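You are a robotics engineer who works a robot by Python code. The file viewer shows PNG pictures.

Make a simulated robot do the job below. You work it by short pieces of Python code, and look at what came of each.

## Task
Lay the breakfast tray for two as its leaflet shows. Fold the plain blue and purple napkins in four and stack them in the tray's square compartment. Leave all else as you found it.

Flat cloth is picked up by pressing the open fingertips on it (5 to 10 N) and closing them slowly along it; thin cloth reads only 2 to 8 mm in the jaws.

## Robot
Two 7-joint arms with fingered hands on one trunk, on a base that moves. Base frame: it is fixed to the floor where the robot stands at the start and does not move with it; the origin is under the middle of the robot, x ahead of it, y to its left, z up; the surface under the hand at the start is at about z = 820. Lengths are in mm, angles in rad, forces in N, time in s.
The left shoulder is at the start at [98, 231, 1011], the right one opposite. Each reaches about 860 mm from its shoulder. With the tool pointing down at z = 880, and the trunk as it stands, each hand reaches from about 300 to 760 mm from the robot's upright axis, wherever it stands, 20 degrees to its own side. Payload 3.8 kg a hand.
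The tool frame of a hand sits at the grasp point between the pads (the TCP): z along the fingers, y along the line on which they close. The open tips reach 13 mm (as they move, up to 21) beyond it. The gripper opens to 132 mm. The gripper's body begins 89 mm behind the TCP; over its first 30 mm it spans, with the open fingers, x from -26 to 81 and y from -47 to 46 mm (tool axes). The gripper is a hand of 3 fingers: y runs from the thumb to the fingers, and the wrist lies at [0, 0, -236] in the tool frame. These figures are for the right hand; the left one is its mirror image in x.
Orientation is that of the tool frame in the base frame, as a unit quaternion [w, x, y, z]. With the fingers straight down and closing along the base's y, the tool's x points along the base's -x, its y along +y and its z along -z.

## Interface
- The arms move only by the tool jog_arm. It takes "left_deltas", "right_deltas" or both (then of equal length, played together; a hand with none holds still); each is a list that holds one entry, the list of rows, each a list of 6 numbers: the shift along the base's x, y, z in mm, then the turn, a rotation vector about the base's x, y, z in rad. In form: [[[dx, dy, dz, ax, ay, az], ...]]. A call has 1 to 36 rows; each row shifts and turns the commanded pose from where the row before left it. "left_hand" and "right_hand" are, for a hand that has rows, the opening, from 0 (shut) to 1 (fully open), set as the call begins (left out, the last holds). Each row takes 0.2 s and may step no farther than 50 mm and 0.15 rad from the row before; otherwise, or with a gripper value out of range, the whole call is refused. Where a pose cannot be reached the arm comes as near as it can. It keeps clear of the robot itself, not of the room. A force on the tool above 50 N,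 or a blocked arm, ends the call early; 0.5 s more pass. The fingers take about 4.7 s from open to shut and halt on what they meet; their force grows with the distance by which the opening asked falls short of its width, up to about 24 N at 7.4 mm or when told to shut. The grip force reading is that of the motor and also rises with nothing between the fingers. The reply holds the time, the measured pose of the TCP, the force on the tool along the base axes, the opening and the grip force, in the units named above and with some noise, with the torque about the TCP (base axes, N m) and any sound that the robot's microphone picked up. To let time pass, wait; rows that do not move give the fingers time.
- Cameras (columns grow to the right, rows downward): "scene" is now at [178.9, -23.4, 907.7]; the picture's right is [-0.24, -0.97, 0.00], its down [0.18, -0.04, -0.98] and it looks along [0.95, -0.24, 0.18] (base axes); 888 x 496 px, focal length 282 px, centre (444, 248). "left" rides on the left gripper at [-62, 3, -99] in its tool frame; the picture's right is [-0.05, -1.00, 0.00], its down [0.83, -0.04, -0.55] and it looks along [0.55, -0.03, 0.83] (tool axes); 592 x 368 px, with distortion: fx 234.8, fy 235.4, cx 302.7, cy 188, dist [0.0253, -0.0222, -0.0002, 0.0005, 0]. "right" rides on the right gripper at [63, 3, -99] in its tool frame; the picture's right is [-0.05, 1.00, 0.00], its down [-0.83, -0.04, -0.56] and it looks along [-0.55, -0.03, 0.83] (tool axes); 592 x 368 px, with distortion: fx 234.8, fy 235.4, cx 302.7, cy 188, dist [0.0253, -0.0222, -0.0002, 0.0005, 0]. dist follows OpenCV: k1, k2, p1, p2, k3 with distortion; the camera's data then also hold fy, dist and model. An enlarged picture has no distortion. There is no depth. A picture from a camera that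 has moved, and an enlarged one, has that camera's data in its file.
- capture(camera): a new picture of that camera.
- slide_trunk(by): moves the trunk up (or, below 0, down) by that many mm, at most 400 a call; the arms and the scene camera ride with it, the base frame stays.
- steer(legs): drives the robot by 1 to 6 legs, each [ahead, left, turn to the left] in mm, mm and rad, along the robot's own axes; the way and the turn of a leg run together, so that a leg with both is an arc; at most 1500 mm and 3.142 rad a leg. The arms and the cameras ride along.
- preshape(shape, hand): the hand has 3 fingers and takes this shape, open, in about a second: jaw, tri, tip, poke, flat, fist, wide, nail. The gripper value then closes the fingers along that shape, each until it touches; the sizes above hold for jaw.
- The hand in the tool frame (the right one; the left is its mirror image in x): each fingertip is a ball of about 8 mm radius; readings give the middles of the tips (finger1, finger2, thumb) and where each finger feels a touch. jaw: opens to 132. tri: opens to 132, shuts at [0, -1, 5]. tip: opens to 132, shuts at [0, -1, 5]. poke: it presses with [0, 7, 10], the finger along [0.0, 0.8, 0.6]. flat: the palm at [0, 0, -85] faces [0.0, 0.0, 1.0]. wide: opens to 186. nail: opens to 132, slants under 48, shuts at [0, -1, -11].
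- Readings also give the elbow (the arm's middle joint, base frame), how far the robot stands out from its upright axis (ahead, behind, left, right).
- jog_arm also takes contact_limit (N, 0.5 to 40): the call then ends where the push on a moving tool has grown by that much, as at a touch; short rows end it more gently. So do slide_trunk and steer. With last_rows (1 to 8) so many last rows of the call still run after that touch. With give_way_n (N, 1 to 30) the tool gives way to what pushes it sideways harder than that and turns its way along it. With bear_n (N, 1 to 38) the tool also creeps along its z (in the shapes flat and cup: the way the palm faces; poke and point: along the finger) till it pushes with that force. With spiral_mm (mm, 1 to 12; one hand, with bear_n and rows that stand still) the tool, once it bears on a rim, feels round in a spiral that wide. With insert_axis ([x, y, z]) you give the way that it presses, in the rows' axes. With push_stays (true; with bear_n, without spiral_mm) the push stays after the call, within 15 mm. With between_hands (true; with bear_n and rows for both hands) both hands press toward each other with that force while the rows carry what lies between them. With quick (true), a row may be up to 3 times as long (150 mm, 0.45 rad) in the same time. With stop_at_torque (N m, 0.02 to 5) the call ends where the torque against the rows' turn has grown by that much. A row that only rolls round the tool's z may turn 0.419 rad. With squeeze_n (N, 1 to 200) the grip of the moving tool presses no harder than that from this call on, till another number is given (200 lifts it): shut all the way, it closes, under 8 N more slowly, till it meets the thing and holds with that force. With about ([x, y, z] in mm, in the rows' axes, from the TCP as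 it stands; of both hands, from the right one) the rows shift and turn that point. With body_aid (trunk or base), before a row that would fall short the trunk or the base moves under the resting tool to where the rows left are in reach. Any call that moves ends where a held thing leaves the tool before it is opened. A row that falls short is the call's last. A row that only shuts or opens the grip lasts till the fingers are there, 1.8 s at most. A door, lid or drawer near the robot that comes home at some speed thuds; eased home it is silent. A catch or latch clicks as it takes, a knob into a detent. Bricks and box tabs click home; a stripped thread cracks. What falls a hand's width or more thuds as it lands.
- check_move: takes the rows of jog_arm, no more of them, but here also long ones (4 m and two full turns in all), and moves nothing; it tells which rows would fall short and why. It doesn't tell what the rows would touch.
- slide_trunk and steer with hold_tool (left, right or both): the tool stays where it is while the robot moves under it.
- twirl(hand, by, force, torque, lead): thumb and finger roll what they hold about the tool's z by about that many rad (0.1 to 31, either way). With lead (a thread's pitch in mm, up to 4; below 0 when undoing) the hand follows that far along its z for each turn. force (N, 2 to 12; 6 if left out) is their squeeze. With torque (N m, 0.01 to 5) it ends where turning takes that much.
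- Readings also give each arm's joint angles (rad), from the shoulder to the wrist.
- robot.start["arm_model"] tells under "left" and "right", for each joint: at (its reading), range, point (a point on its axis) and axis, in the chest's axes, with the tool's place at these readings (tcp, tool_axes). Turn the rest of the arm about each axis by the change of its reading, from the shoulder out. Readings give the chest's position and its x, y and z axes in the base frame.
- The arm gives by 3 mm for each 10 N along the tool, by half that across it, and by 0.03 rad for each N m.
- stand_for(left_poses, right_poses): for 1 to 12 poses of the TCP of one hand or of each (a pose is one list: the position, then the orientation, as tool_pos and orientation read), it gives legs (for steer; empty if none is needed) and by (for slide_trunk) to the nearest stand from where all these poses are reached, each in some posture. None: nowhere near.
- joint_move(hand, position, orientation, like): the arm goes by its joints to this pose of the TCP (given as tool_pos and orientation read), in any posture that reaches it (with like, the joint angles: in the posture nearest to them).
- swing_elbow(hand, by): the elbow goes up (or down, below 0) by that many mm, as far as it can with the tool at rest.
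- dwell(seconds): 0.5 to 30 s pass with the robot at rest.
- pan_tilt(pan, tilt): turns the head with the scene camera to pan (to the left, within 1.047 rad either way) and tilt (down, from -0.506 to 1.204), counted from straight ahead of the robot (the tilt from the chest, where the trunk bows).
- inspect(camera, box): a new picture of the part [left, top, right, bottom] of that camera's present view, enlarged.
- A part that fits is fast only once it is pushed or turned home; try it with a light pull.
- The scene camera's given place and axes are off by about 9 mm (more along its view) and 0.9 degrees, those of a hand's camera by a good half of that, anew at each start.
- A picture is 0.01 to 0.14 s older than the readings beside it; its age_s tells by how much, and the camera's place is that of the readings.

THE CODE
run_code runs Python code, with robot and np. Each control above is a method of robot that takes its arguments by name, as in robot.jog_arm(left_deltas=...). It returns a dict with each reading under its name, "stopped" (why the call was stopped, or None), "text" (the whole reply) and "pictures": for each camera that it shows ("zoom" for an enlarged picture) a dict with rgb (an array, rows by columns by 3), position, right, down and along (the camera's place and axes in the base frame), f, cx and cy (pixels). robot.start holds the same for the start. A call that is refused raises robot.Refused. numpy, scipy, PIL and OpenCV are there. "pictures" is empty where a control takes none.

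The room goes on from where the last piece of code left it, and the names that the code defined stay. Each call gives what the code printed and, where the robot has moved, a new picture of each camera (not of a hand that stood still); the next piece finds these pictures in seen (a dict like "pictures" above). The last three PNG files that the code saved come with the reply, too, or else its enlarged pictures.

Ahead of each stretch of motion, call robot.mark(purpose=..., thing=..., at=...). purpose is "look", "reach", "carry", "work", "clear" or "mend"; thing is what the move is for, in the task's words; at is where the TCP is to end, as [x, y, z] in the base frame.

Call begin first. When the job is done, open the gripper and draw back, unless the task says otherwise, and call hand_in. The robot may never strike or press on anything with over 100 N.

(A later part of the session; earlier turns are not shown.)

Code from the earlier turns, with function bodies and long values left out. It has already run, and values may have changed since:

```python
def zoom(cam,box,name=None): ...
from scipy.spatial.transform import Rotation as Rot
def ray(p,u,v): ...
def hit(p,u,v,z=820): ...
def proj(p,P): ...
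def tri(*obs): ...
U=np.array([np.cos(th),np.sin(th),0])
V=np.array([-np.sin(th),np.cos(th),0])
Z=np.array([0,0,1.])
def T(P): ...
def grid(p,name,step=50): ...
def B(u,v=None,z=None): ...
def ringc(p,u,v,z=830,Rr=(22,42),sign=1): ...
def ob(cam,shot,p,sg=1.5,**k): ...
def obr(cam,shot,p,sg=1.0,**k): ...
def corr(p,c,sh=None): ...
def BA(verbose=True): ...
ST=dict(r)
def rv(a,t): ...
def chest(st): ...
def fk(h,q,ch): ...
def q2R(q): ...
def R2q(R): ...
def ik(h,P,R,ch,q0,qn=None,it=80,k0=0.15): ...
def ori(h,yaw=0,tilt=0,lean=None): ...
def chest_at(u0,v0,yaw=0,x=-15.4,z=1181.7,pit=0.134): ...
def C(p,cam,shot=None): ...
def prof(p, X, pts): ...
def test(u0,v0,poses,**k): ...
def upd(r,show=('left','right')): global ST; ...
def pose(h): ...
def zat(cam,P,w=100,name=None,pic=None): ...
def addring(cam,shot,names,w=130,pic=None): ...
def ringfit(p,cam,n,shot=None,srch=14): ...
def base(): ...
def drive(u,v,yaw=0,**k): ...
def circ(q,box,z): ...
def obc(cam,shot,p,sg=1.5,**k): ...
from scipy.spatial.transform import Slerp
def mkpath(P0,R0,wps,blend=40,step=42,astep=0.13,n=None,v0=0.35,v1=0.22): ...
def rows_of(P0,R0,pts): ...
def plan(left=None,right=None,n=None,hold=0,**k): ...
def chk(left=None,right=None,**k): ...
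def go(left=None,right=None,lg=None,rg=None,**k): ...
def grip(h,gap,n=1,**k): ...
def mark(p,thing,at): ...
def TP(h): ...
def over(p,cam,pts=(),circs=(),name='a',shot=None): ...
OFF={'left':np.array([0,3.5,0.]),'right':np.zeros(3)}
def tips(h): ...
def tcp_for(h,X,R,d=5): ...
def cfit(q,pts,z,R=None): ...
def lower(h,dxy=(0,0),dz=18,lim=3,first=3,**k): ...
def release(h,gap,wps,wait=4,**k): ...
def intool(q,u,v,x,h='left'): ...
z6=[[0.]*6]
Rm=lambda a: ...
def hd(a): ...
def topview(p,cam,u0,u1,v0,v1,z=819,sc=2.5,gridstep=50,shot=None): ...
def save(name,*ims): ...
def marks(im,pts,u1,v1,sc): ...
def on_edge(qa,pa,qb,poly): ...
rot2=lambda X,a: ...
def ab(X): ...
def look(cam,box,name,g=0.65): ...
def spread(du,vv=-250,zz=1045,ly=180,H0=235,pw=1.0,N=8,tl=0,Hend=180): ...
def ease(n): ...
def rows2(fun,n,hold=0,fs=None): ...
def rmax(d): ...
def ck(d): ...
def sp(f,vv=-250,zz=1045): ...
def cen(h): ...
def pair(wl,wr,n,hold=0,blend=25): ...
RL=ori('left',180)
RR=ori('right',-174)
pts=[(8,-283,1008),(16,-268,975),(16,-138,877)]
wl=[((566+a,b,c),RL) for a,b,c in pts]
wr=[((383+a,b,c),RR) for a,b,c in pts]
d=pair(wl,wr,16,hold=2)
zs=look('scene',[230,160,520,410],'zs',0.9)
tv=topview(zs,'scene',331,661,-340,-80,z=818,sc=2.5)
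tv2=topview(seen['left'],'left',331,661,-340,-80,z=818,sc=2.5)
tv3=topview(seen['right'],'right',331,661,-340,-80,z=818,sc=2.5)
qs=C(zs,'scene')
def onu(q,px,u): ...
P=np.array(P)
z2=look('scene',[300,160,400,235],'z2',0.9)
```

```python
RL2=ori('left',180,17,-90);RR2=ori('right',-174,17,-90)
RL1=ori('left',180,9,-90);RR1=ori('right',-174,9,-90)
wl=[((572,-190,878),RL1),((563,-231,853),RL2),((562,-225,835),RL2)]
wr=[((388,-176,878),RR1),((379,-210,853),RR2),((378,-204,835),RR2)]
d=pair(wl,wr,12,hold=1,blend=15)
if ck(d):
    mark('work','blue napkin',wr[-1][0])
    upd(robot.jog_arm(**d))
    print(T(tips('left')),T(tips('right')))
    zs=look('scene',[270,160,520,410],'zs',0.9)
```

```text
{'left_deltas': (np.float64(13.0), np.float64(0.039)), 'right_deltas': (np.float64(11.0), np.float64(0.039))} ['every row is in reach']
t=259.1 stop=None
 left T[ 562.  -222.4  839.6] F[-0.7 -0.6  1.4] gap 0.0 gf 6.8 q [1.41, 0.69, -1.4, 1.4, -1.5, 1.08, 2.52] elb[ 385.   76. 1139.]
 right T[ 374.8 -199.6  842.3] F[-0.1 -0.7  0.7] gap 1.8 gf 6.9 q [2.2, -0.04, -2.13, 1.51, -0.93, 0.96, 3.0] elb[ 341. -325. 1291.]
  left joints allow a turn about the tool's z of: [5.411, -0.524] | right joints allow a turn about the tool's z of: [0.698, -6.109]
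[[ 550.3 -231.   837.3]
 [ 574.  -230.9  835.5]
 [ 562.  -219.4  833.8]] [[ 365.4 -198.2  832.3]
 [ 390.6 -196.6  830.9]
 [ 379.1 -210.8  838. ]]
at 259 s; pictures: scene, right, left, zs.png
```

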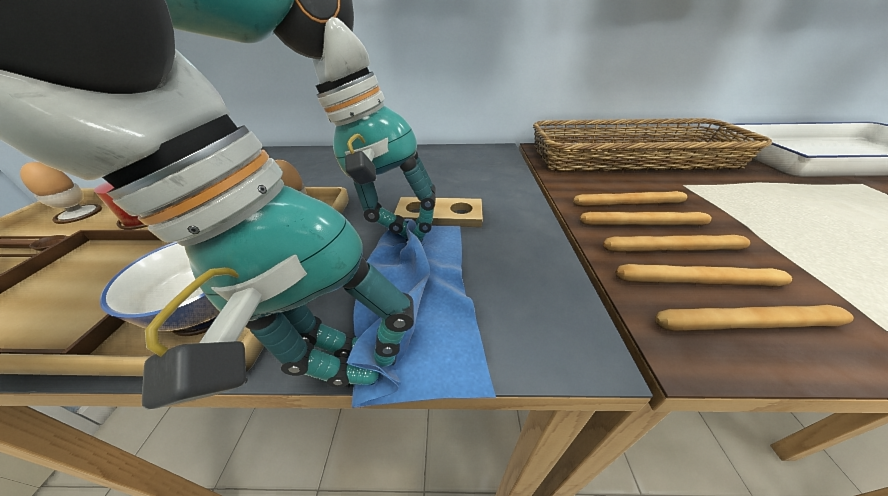

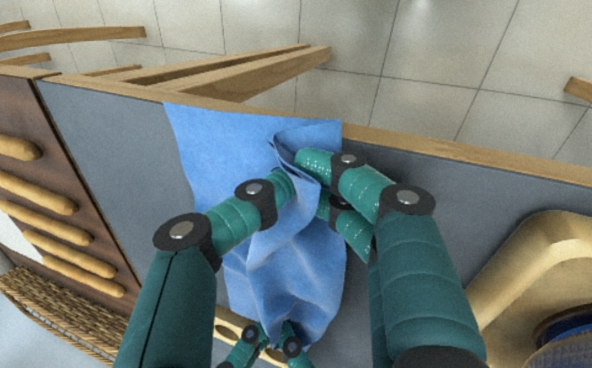

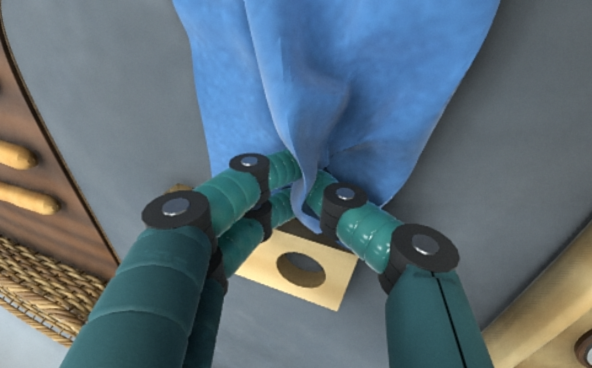

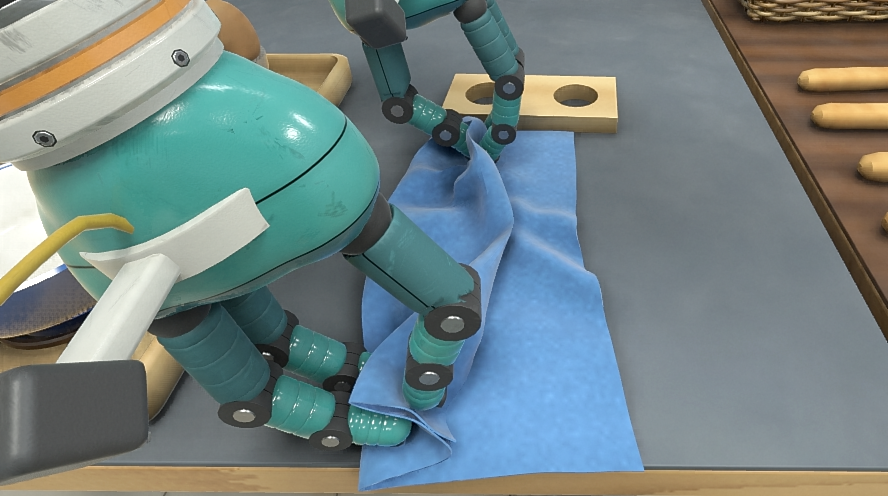

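```python
tv=topview(zs,'scene',331,631,-340,-120,z=818,sc=2.8)
tv2=topview(seen['left'],'left',331,631,-340,-120,z=818,sc=2.8);tv2[330:]=0
tv3=topview(seen['right'],'right',331,631,-340,-120,z=818,sc=2.8)
save('tv',tv,tv2,tv3)
z2=look('scene',[335,340,435,415],'z2',0.9)
z3=look('scene',[370,205,470,265],'z3',0.9)
print(proj(C(z2,'scene'),tips('right')),proj(C(z3,'scene'),tips('left')))
```

```text
[[308.5 250.1]
 [343.   66.1]
 [426.6 118.6]] [[460.8 251. ]
 [471.2 175.6]
 [396.  226.5]]
at 259 s; pictures: tv.png, z2.png, z3.png
```

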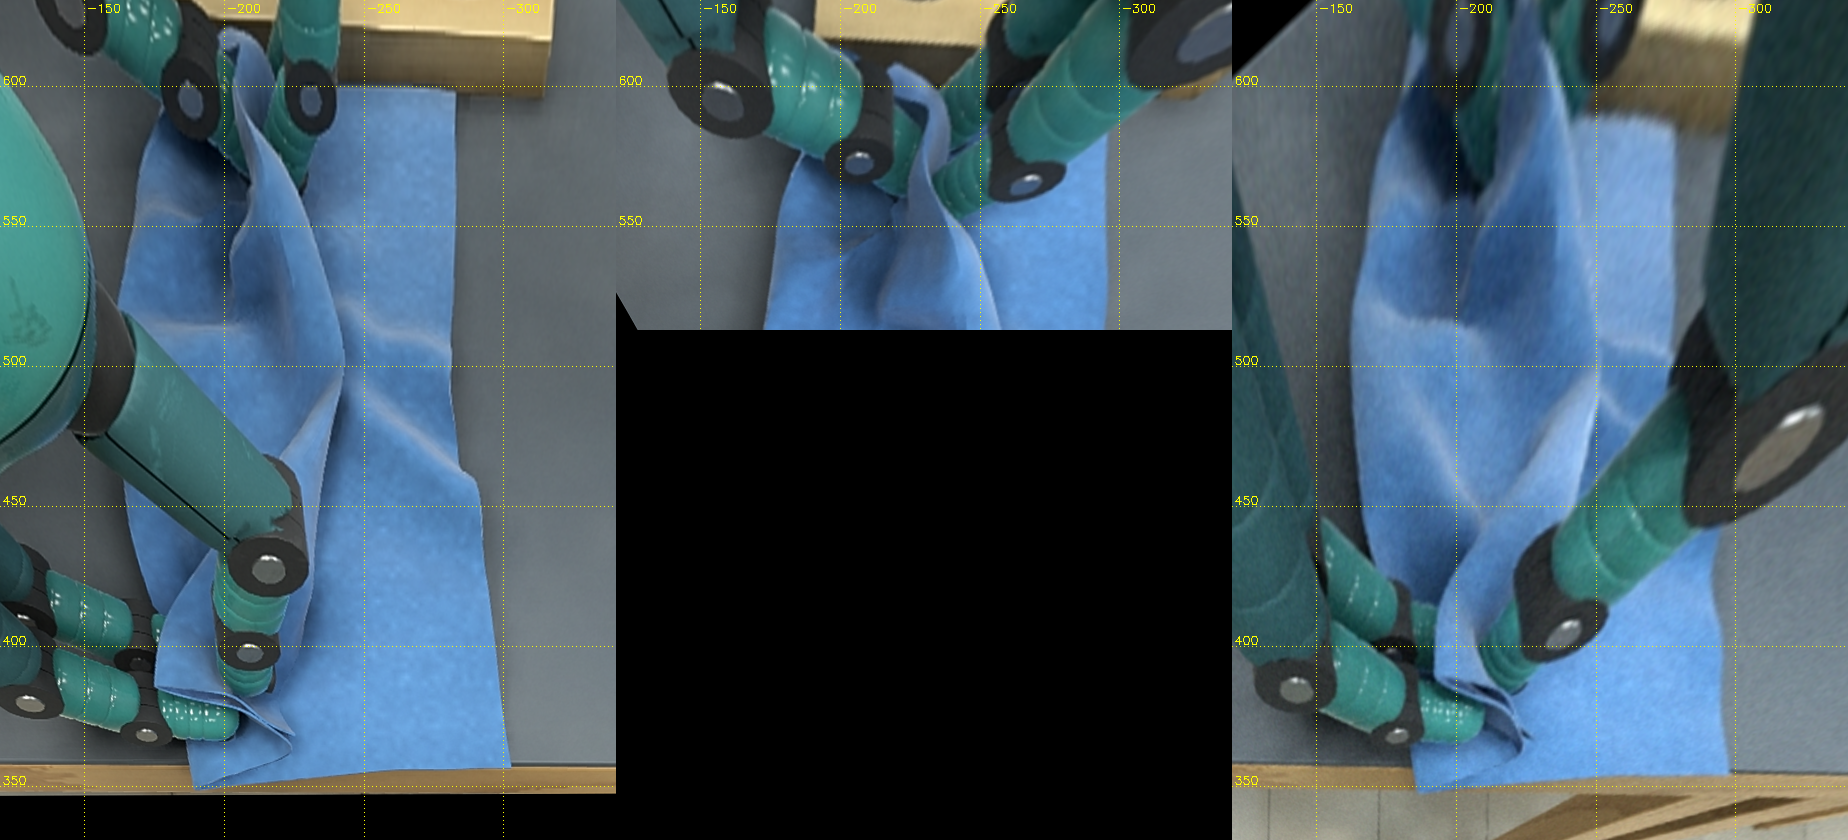

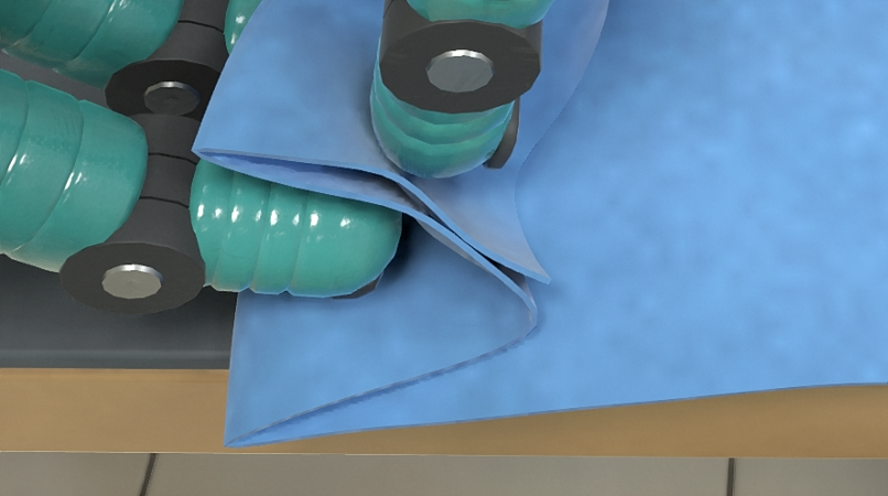

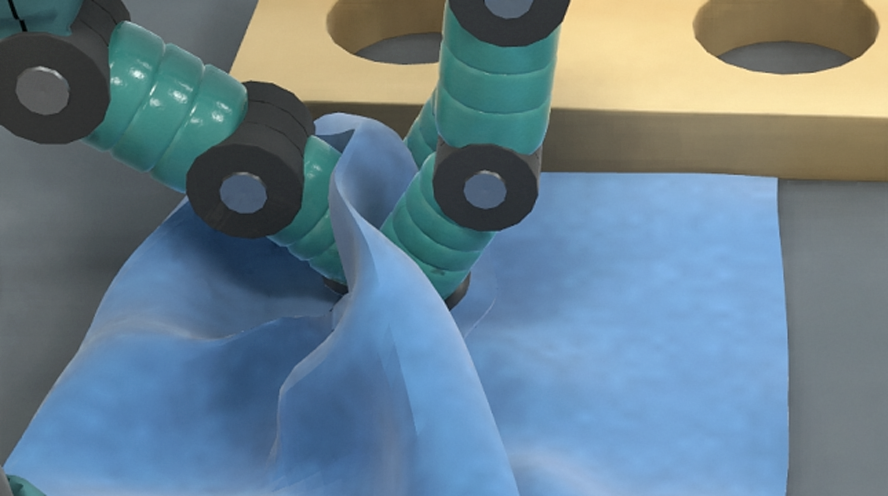

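```python
RL2=ori('left',180,12,-90);RR2=ori('right',-174,12,-90)
RL1=ori('left',180,5,-90);RR1=ori('right',-174,5,-90)
arc=[(-185,858,1),(-164,874,1),(-191,860,1),(-207,843,2),(-212,833,2)]
wl=[((565,v,z),RL1 if k==1 else RL2) for v,z,k in arc];wr=[((377,v,z),RR1 if k==1 else RR2) for v,z,k in arc]
d=pair(wl,wr,15,hold=1,blend=6)
if ck(d):
    mark('mend','blue napkin',wr[-1][0])
    upd(robot.jog_arm(**d))
    print(T(tips('left')),T(tips('right')))
    zs=look('scene',[270,160,520,410],'zs',0.9)
    pl=robot.capture(camera='left')['pictures']['left'];pr=robot.capture(camera='right')['pictures']['right']
    tv=topview(zs,'scene',331,631,-340,-120,z=818,sc=2.8)
    tv2=topview(pl,'left',331,631,-340,-120,z=818,sc=2.8);tv2[330:]=0
    tv3=topview(pr,'right',331,631,-340,-120,z=818,sc=2.8)
    save('tv',tv,tv2,tv3)
```

```text
{'left_deltas': (np.float64(12.0), np.float64(0.049)), 'right_deltas': (np.float64(12.0), np.float64(0.049))} ['every row is in reach']
t=262.6 stop=None
 left T[ 565.1 -208.9  838.8] F[-0.1 -0.3  1.1] gap 0.0 gf 6.5 q [1.44, 0.67, -1.43, 1.38, -1.53, 1.14, 2.54] elb[ 389.   68. 1147.]
 right T[ 373.3 -208.1  841.1] F[ 0.  -0.2  1.1] gap 1.5 gf 6.7 q [2.26, 0.0, -2.19, 1.62, -0.88, 0.78, 2.97] elb[ 339. -334. 1312.]
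  left joints allow a turn about the tool's z of: [5.411, -0.349] | right joints allow a turn about the tool's z of: [0.873, -6.109]
[[ 553.3 -217.1  835.7]
 [ 577.  -217.   834. ]
 [ 565.2 -205.4  833.3]] [[ 363.7 -205.8  831.4]
 [ 389.  -204.   829.8]
 [ 377.5 -218.9  835.7]]
at 263 s; pictures: scene, right, left, zs.png, tv.png
```

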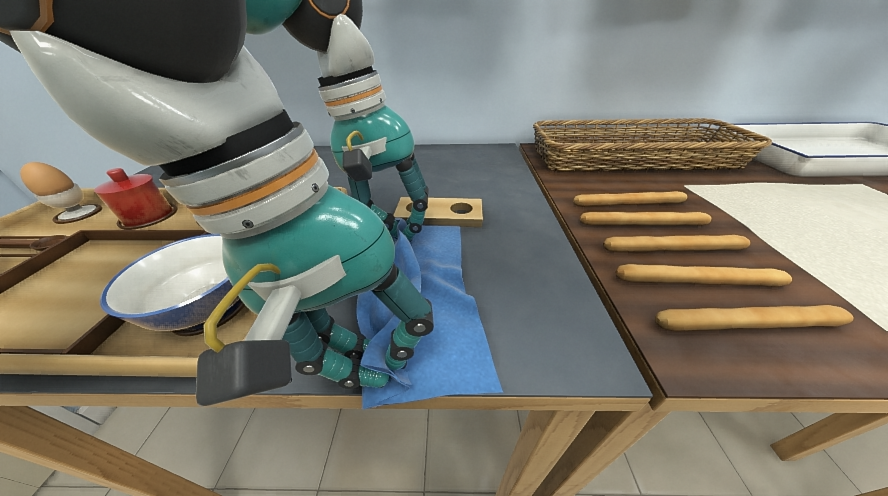

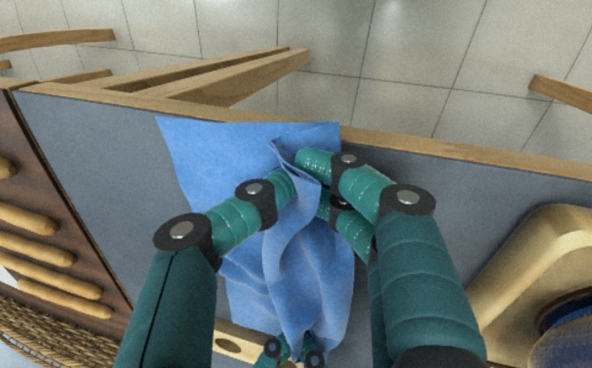

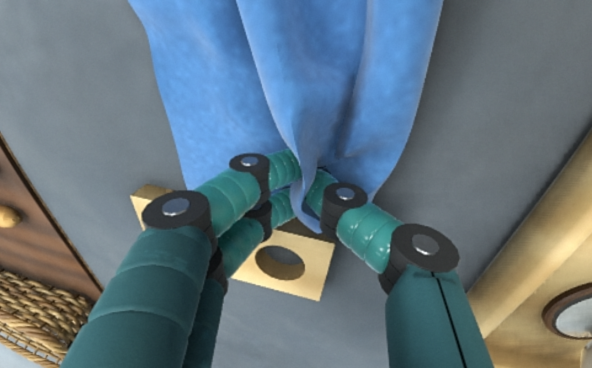

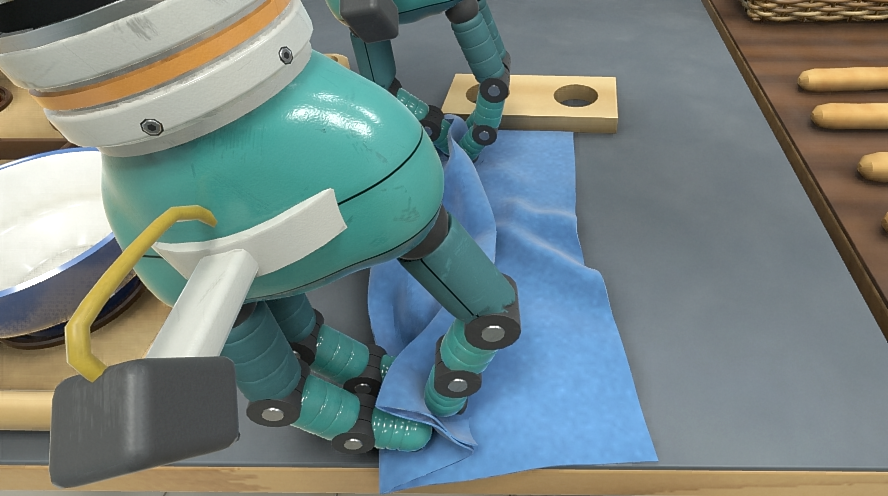

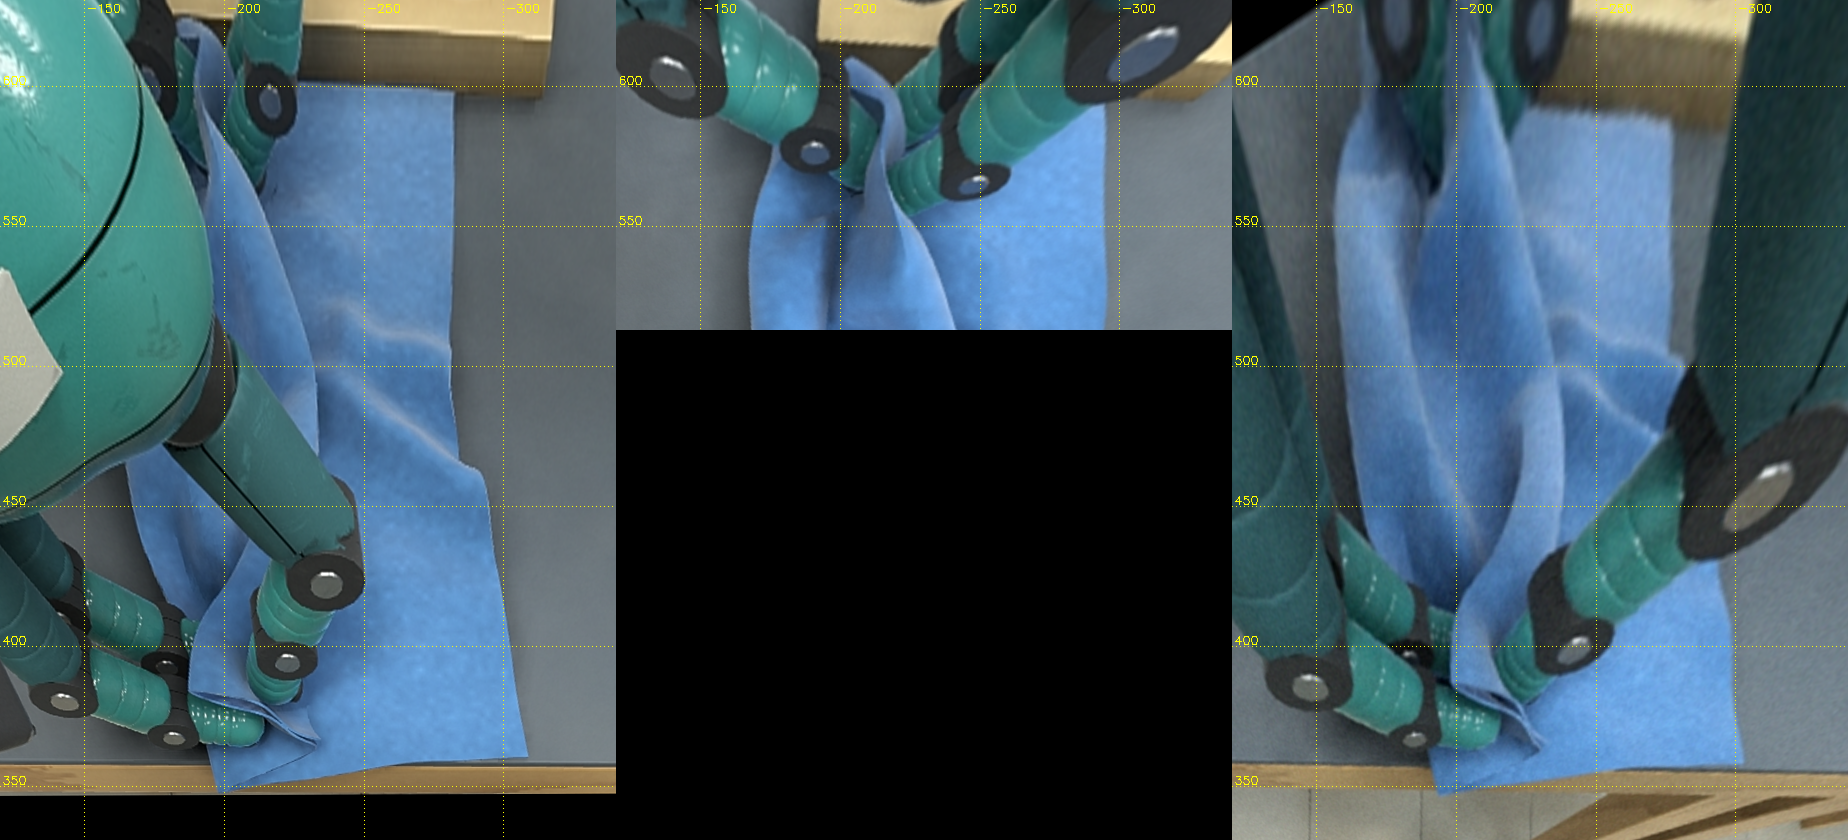

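```python
wl=[((565,-213,829),RL)];wr=[((378,-213,829),RR)]
d=pair(wl,wr,3)
mark('work','blue napkin',(376,-250,836))
if ck(d):
    upd(robot.jog_arm(**d))
    upd(robot.jog_arm(left_deltas=[z6*3],right_deltas=[z6*3],bear_n=3))
    print(T(tips('left')),T(tips('right')),ST['left_touch'],ST['right_touch'])
    z2=look('scene',[335,340,475,425],'z2',0.9)
    z3=look('scene',[360,205,480,275],'z3',0.9)
```

```text
{'left_deltas': (np.float64(3.0), np.float64(0.095)), 'right_deltas': (np.float64(2.0), np.float64(0.096))} ['every row is in reach']
t=263.8 stop=None
 left T[ 564.9 -212.8  835.8] F[-0.1 -0.8  5.7] gap 0.0 gf 6.7 q [1.53, 0.55, -1.52, 1.3, -1.59, 1.27, 2.63] elb[ 401.   23. 1158.]
 right T[ 374.2 -210.9  838.3] F[-0.  -0.8  1.5] gap 1.5 gf 7.2 q [2.27, 0.11, -2.25, 1.8, -0.98, 0.48, 3.02] elb[ 348. -364. 1331.]
  left joints allow a turn about the tool's z of: [5.585, -0.349] | right joints allow a turn about the tool's z of: [1.222, -6.283]
t=264.7 stop=None
 left T[ 564.8 -212.5  836.1] F[ 0.4 -0.2  1.5] gap 0.0 gf 7.2 q [1.53, 0.55, -1.52, 1.3, -1.59, 1.28, 2.64] elb[ 401.   23. 1158.]
 right T[ 374.1 -210.7  837.8] F[ 0.1 -0.2  2.1] gap 1.5 gf 7.1 q [2.27, 0.11, -2.25, 1.8, -0.98, 0.48, 3.03] elb[ 348. -363. 1330.]
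  left_mean force: [-0.3, -0.76, 3.91] | right_mean force: [0.02, -0.32, 2.03] | left joints allow a turn about the tool's z of: [5.585, -0.349] | right joints allow a turn about the tool's z of: [1.222, -6.283]
[[ 553.1 -219.8  831.4]
 [ 576.8 -219.4  829.7]
 [ 564.9 -207.9  831.5]] [[ 364.7 -206.3  828.7]
 [ 389.9 -204.5  827.7]
 [ 378.3 -220.1  830.3]] [[-10.8, 53.9, -2.8], [8.8, 47.2, 5.3], [-2.1, -50.7, -5.8]] [[12.3, 54.0, 0.9], [-11.1, 48.3, 4.3], [0.6, -53.9, -10.2]]
at 265 s; pictures: scene, right, left, z2.png, z3.png
```

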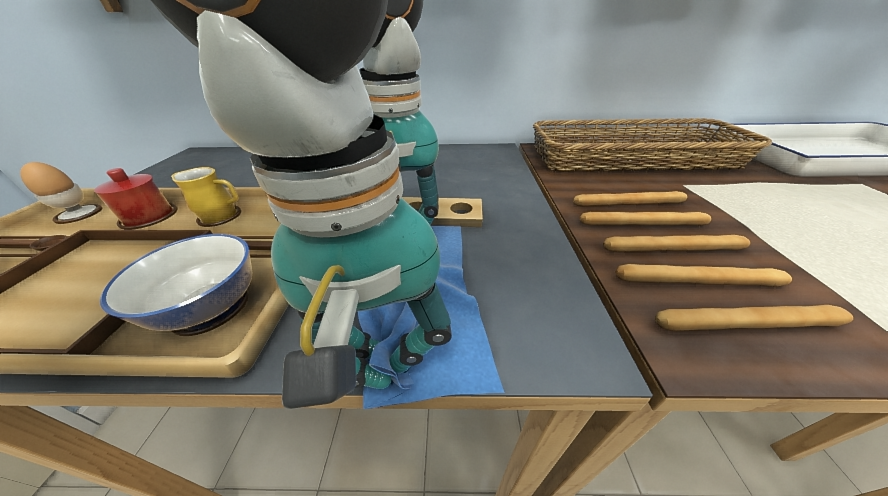

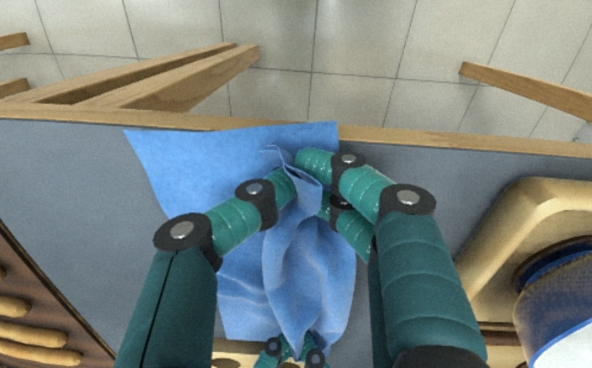

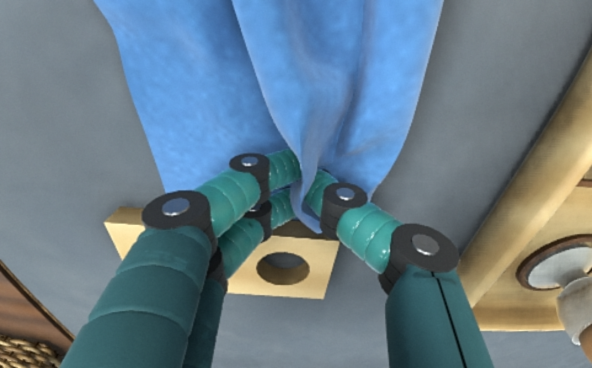

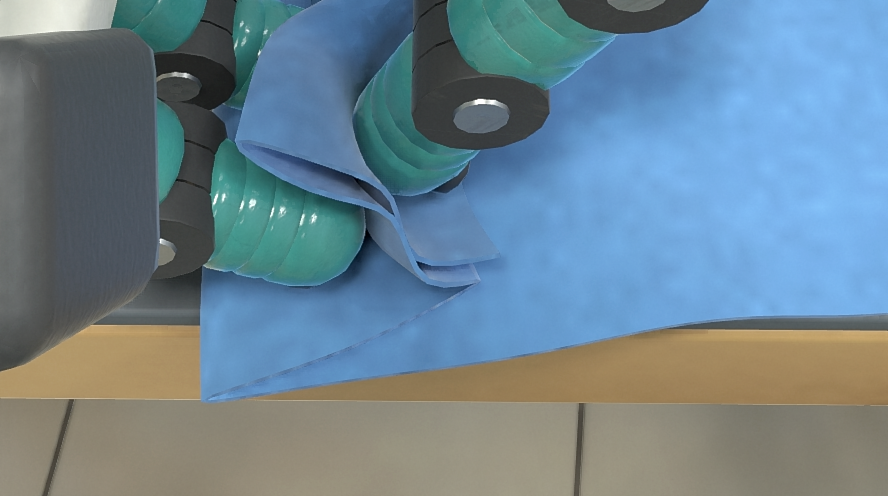

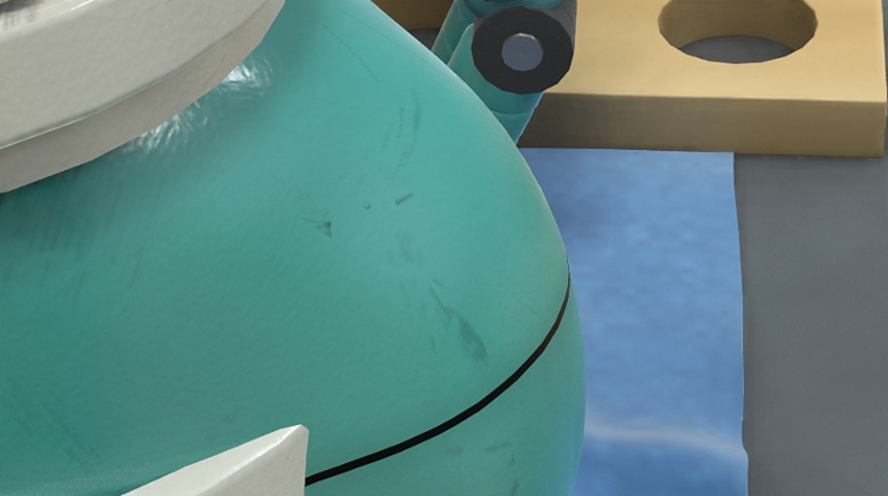

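```python
dv=B(0,-38/13,0);rows=[[float(dv[0]),float(dv[1]),0,0,0,0]]*13+z6*2
upd(robot.jog_arm(left_deltas=[rows],right_deltas=[rows],bear_n=3,left_hand=78/132,right_hand=78/132))
print(T(tips('left')),T(tips('right')))
z2=look('scene',[335,300,555,425],'z2',0.9)
```

```text
t=267.9 stop=None
 left T[ 564.7 -249.2  834.6] F[0.1 0.2 2.3] gap 61.4 gf 0.4 q [1.54, 0.44, -1.51, 1.21, -1.58, 1.29, 2.65] elb[ 404.  -11. 1153.]
 right T[ 373.6 -248.6  837.3] F[-0.8  0.1  2.7] gap 60.7 gf 0.5 q [2.3, 0.16, -2.33, 1.9, -1.02, 0.38, 3.04] elb[ 348. -376. 1344.]
  left_mean force: [0.29, 0.26, 2.23] | right_mean force: [-0.43, 0.47, 2.68] | left joints allow a turn about the tool's z of: [5.585, -0.349] | right joints allow a turn about the tool's z of: [1.222, -6.283]
[[ 552.7 -288.4  829.3]
 [ 576.5 -289.2  829.9]
 [ 564.7 -211.1  830.3]] [[ 361.5 -214.9  827.5]
 [ 385.5 -213.1  827.2]
 [ 380.7 -290.9  827.8]]
at 268 s; pictures: scene, right, left, z2.png
```

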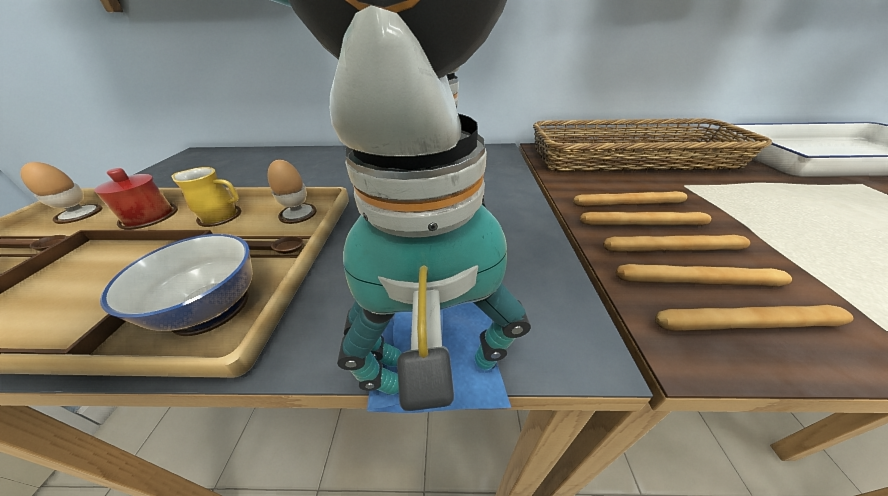

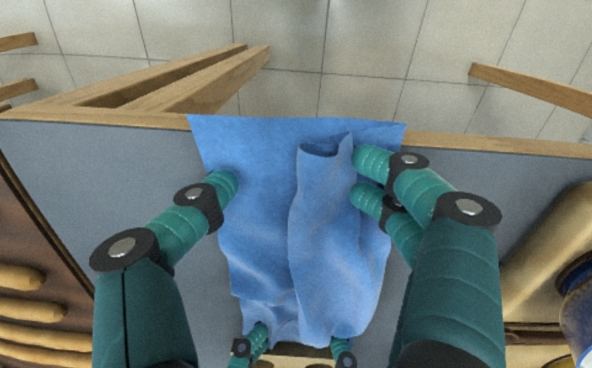

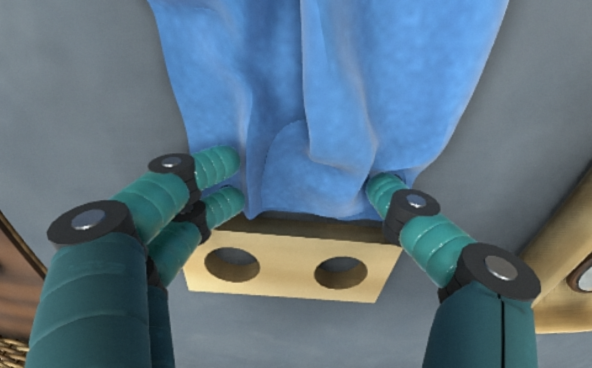

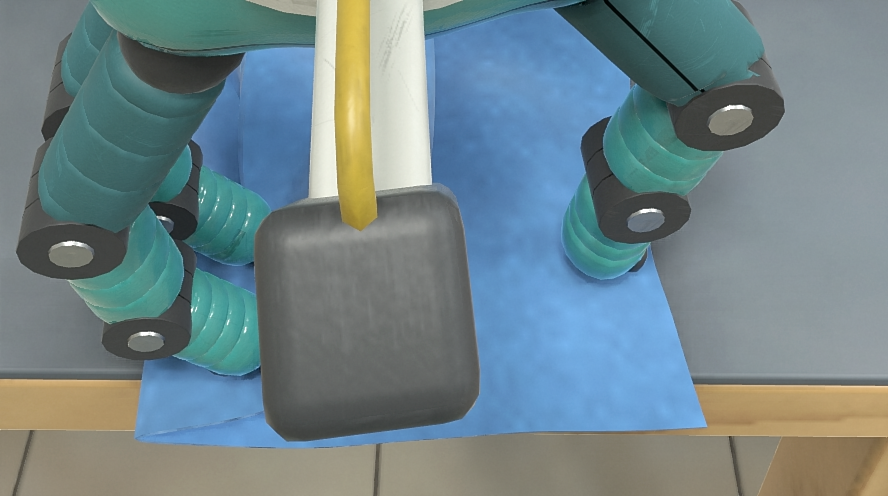

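```python
zr=look('right',[200,95,410,230],'zr',0.9)
zr2=look('right',[190,190,420,368],'zr2',0.9)
zl=look('left',[170,40,440,240],'zl',0.9)
```

```text
at 268 s; pictures: zr.png, zr2.png, zl.png
```

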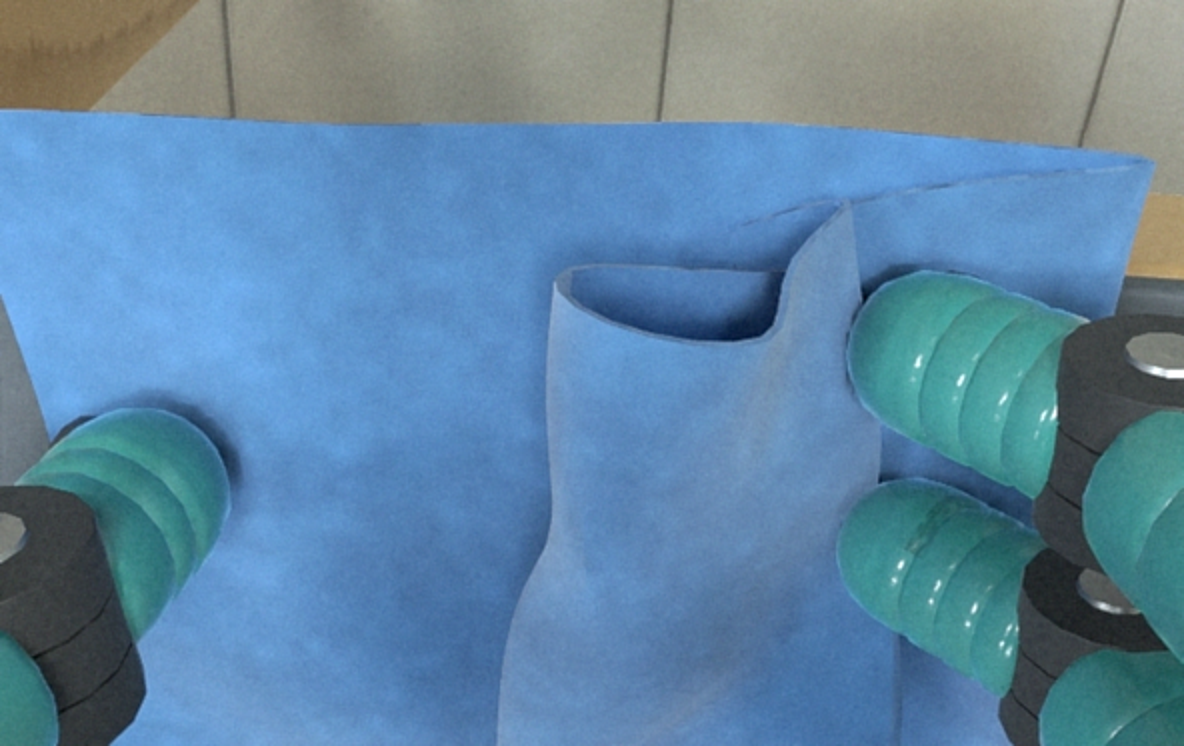

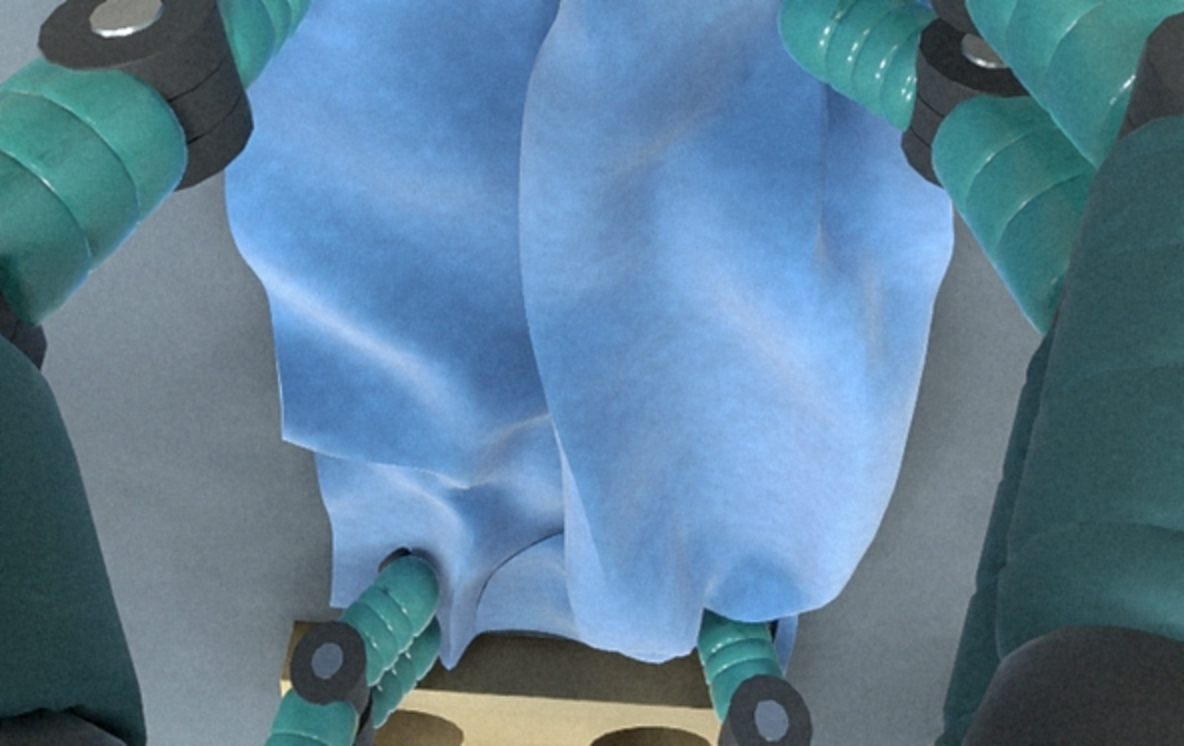

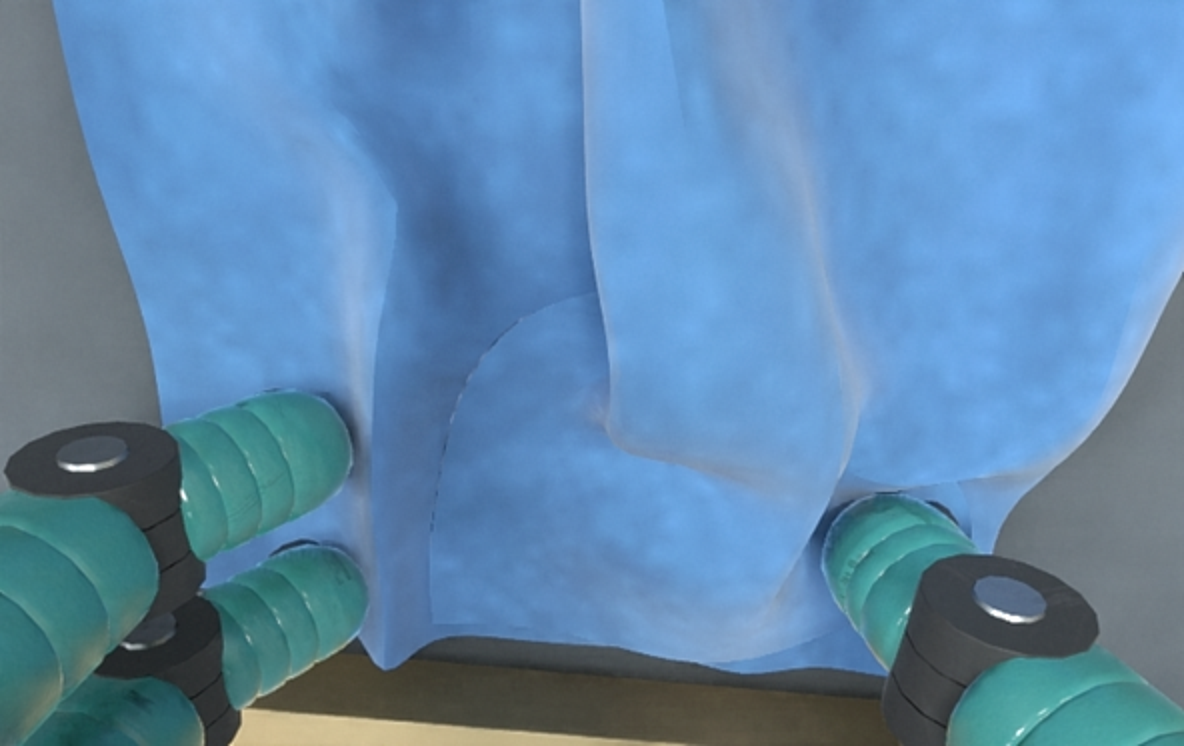

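```python
pl=robot.capture(camera='left')['pictures']['left'];pr=robot.capture(camera='right')['pictures']['right']
def tvs(p,cam,u0,u1,v0,v1,z,sc=4,g=25):
    im=topview(p,cam,u0,u1,v0,v1,z=z,sc=sc,gridstep=g)
    q=C(p,cam);uu,vv=np.meshgrid(np.arange(u1,u0,-1/sc),np.arange(v1,v0,-1/sc),indexing='ij')
    X=uu[...,None]*U+vv[...,None]*V+z*Z-q['position'];c=X@q['along']/np.linalg.norm(X,axis=2)
    im[c<0.5]=0;return im
zlA=zoom('left',[130,0,520,250]);zrA=zoom('right',[150,90,450,368])
save('tv',tvs(pl,'left',481,621,-320,-150,824,5),tvs(pr,'right',336,476,-320,-150,824,5))
```

```text
at 268 s; pictures: tv.png
```

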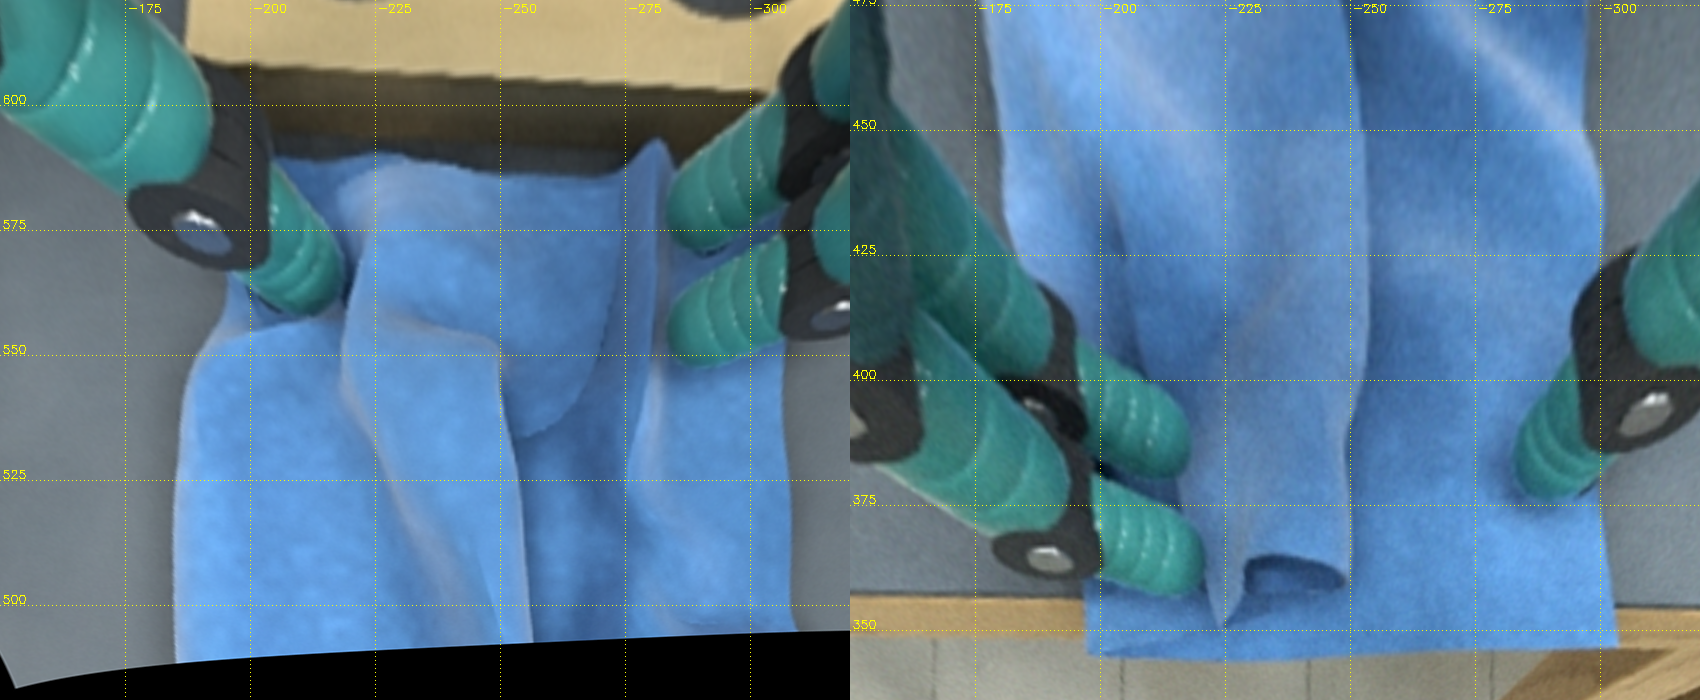

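```python
RL3=ori('left',180,3.5,-90);RR3=ori('right',-176,3.5,-90)
cl=cen('left');cr=cen('right');print(cl,cr)
wl=[((cl[0]-2,cl[1]+2,cl[2]+17),RL3),((536,-238,cl[2]+18),RL3),((534,-237,832),RL3)]
wr=[((cr[0],cr[1]+1,cr[2]+6),RR3),((cr[0]+1,cr[1]+8,cr[2]+6),RR3),((cr[0]+2,-241,830.2),RR3)]
d=pair(wl,wr,9,hold=2,blend=6)
if ck(d):
    mark('mend','blue napkin',(534,-237,837))
    upd(robot.jog_arm(**d,left_hand=44/132,right_hand=44/132))
    print(T(tips('left')),T(tips('right')))
    zr=look('right',[200,95,410,230],'zr',0.9)
    zl=look('left',[190,80,420,240],'zl',0.9)
```

```text
[ 564.6 -249.9  829.9] [ 377.1 -252.5  827.6]
{'left_deltas': (np.float64(10.0), np.float64(0.026)), 'right_deltas': (np.float64(3.0), np.float64(0.033))} ['every row is in reach']
t=268.8 stop=stopped in row 3 (right hand): the held thing left the tool; the commanded pose is now the measured one
 left T[ 562.6 -247.4  844.5] F[ 0.2 -0.1  0.1] gap 41.1 gf 0.1 q [1.54, 0.48, -1.49, 1.25, -1.57, 1.28, 2.64] elb[ 403.    1. 1158.]
 right T[ 373.9 -247.8  839.7] F[-0.5 -0.2  0.6] gap 46.6 gf 5.3 q [2.33, 0.11, -2.35, 1.87, -0.88, 0.41, 2.95] elb[ 338. -359. 1346.]
  left joints allow a turn about the tool's z of: [5.585, -0.349] | right joints allow a turn about the tool's z of: [1.047, -6.283] | stopped in row 3 (right hand): the held thing left the tool; the commanded pose is now the measured one
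[[ 550.4 -277.2  841.3]
 [ 574.  -275.9  841.1]
 [ 563.1 -221.4  840.8]] [[ 361.9 -221.5  829.2]
 [ 387.  -219.2  828.8]
 [ 380.2 -282.4  832. ]]
at 269 s; pictures: scene, right, left, zr.png, zl.png
```

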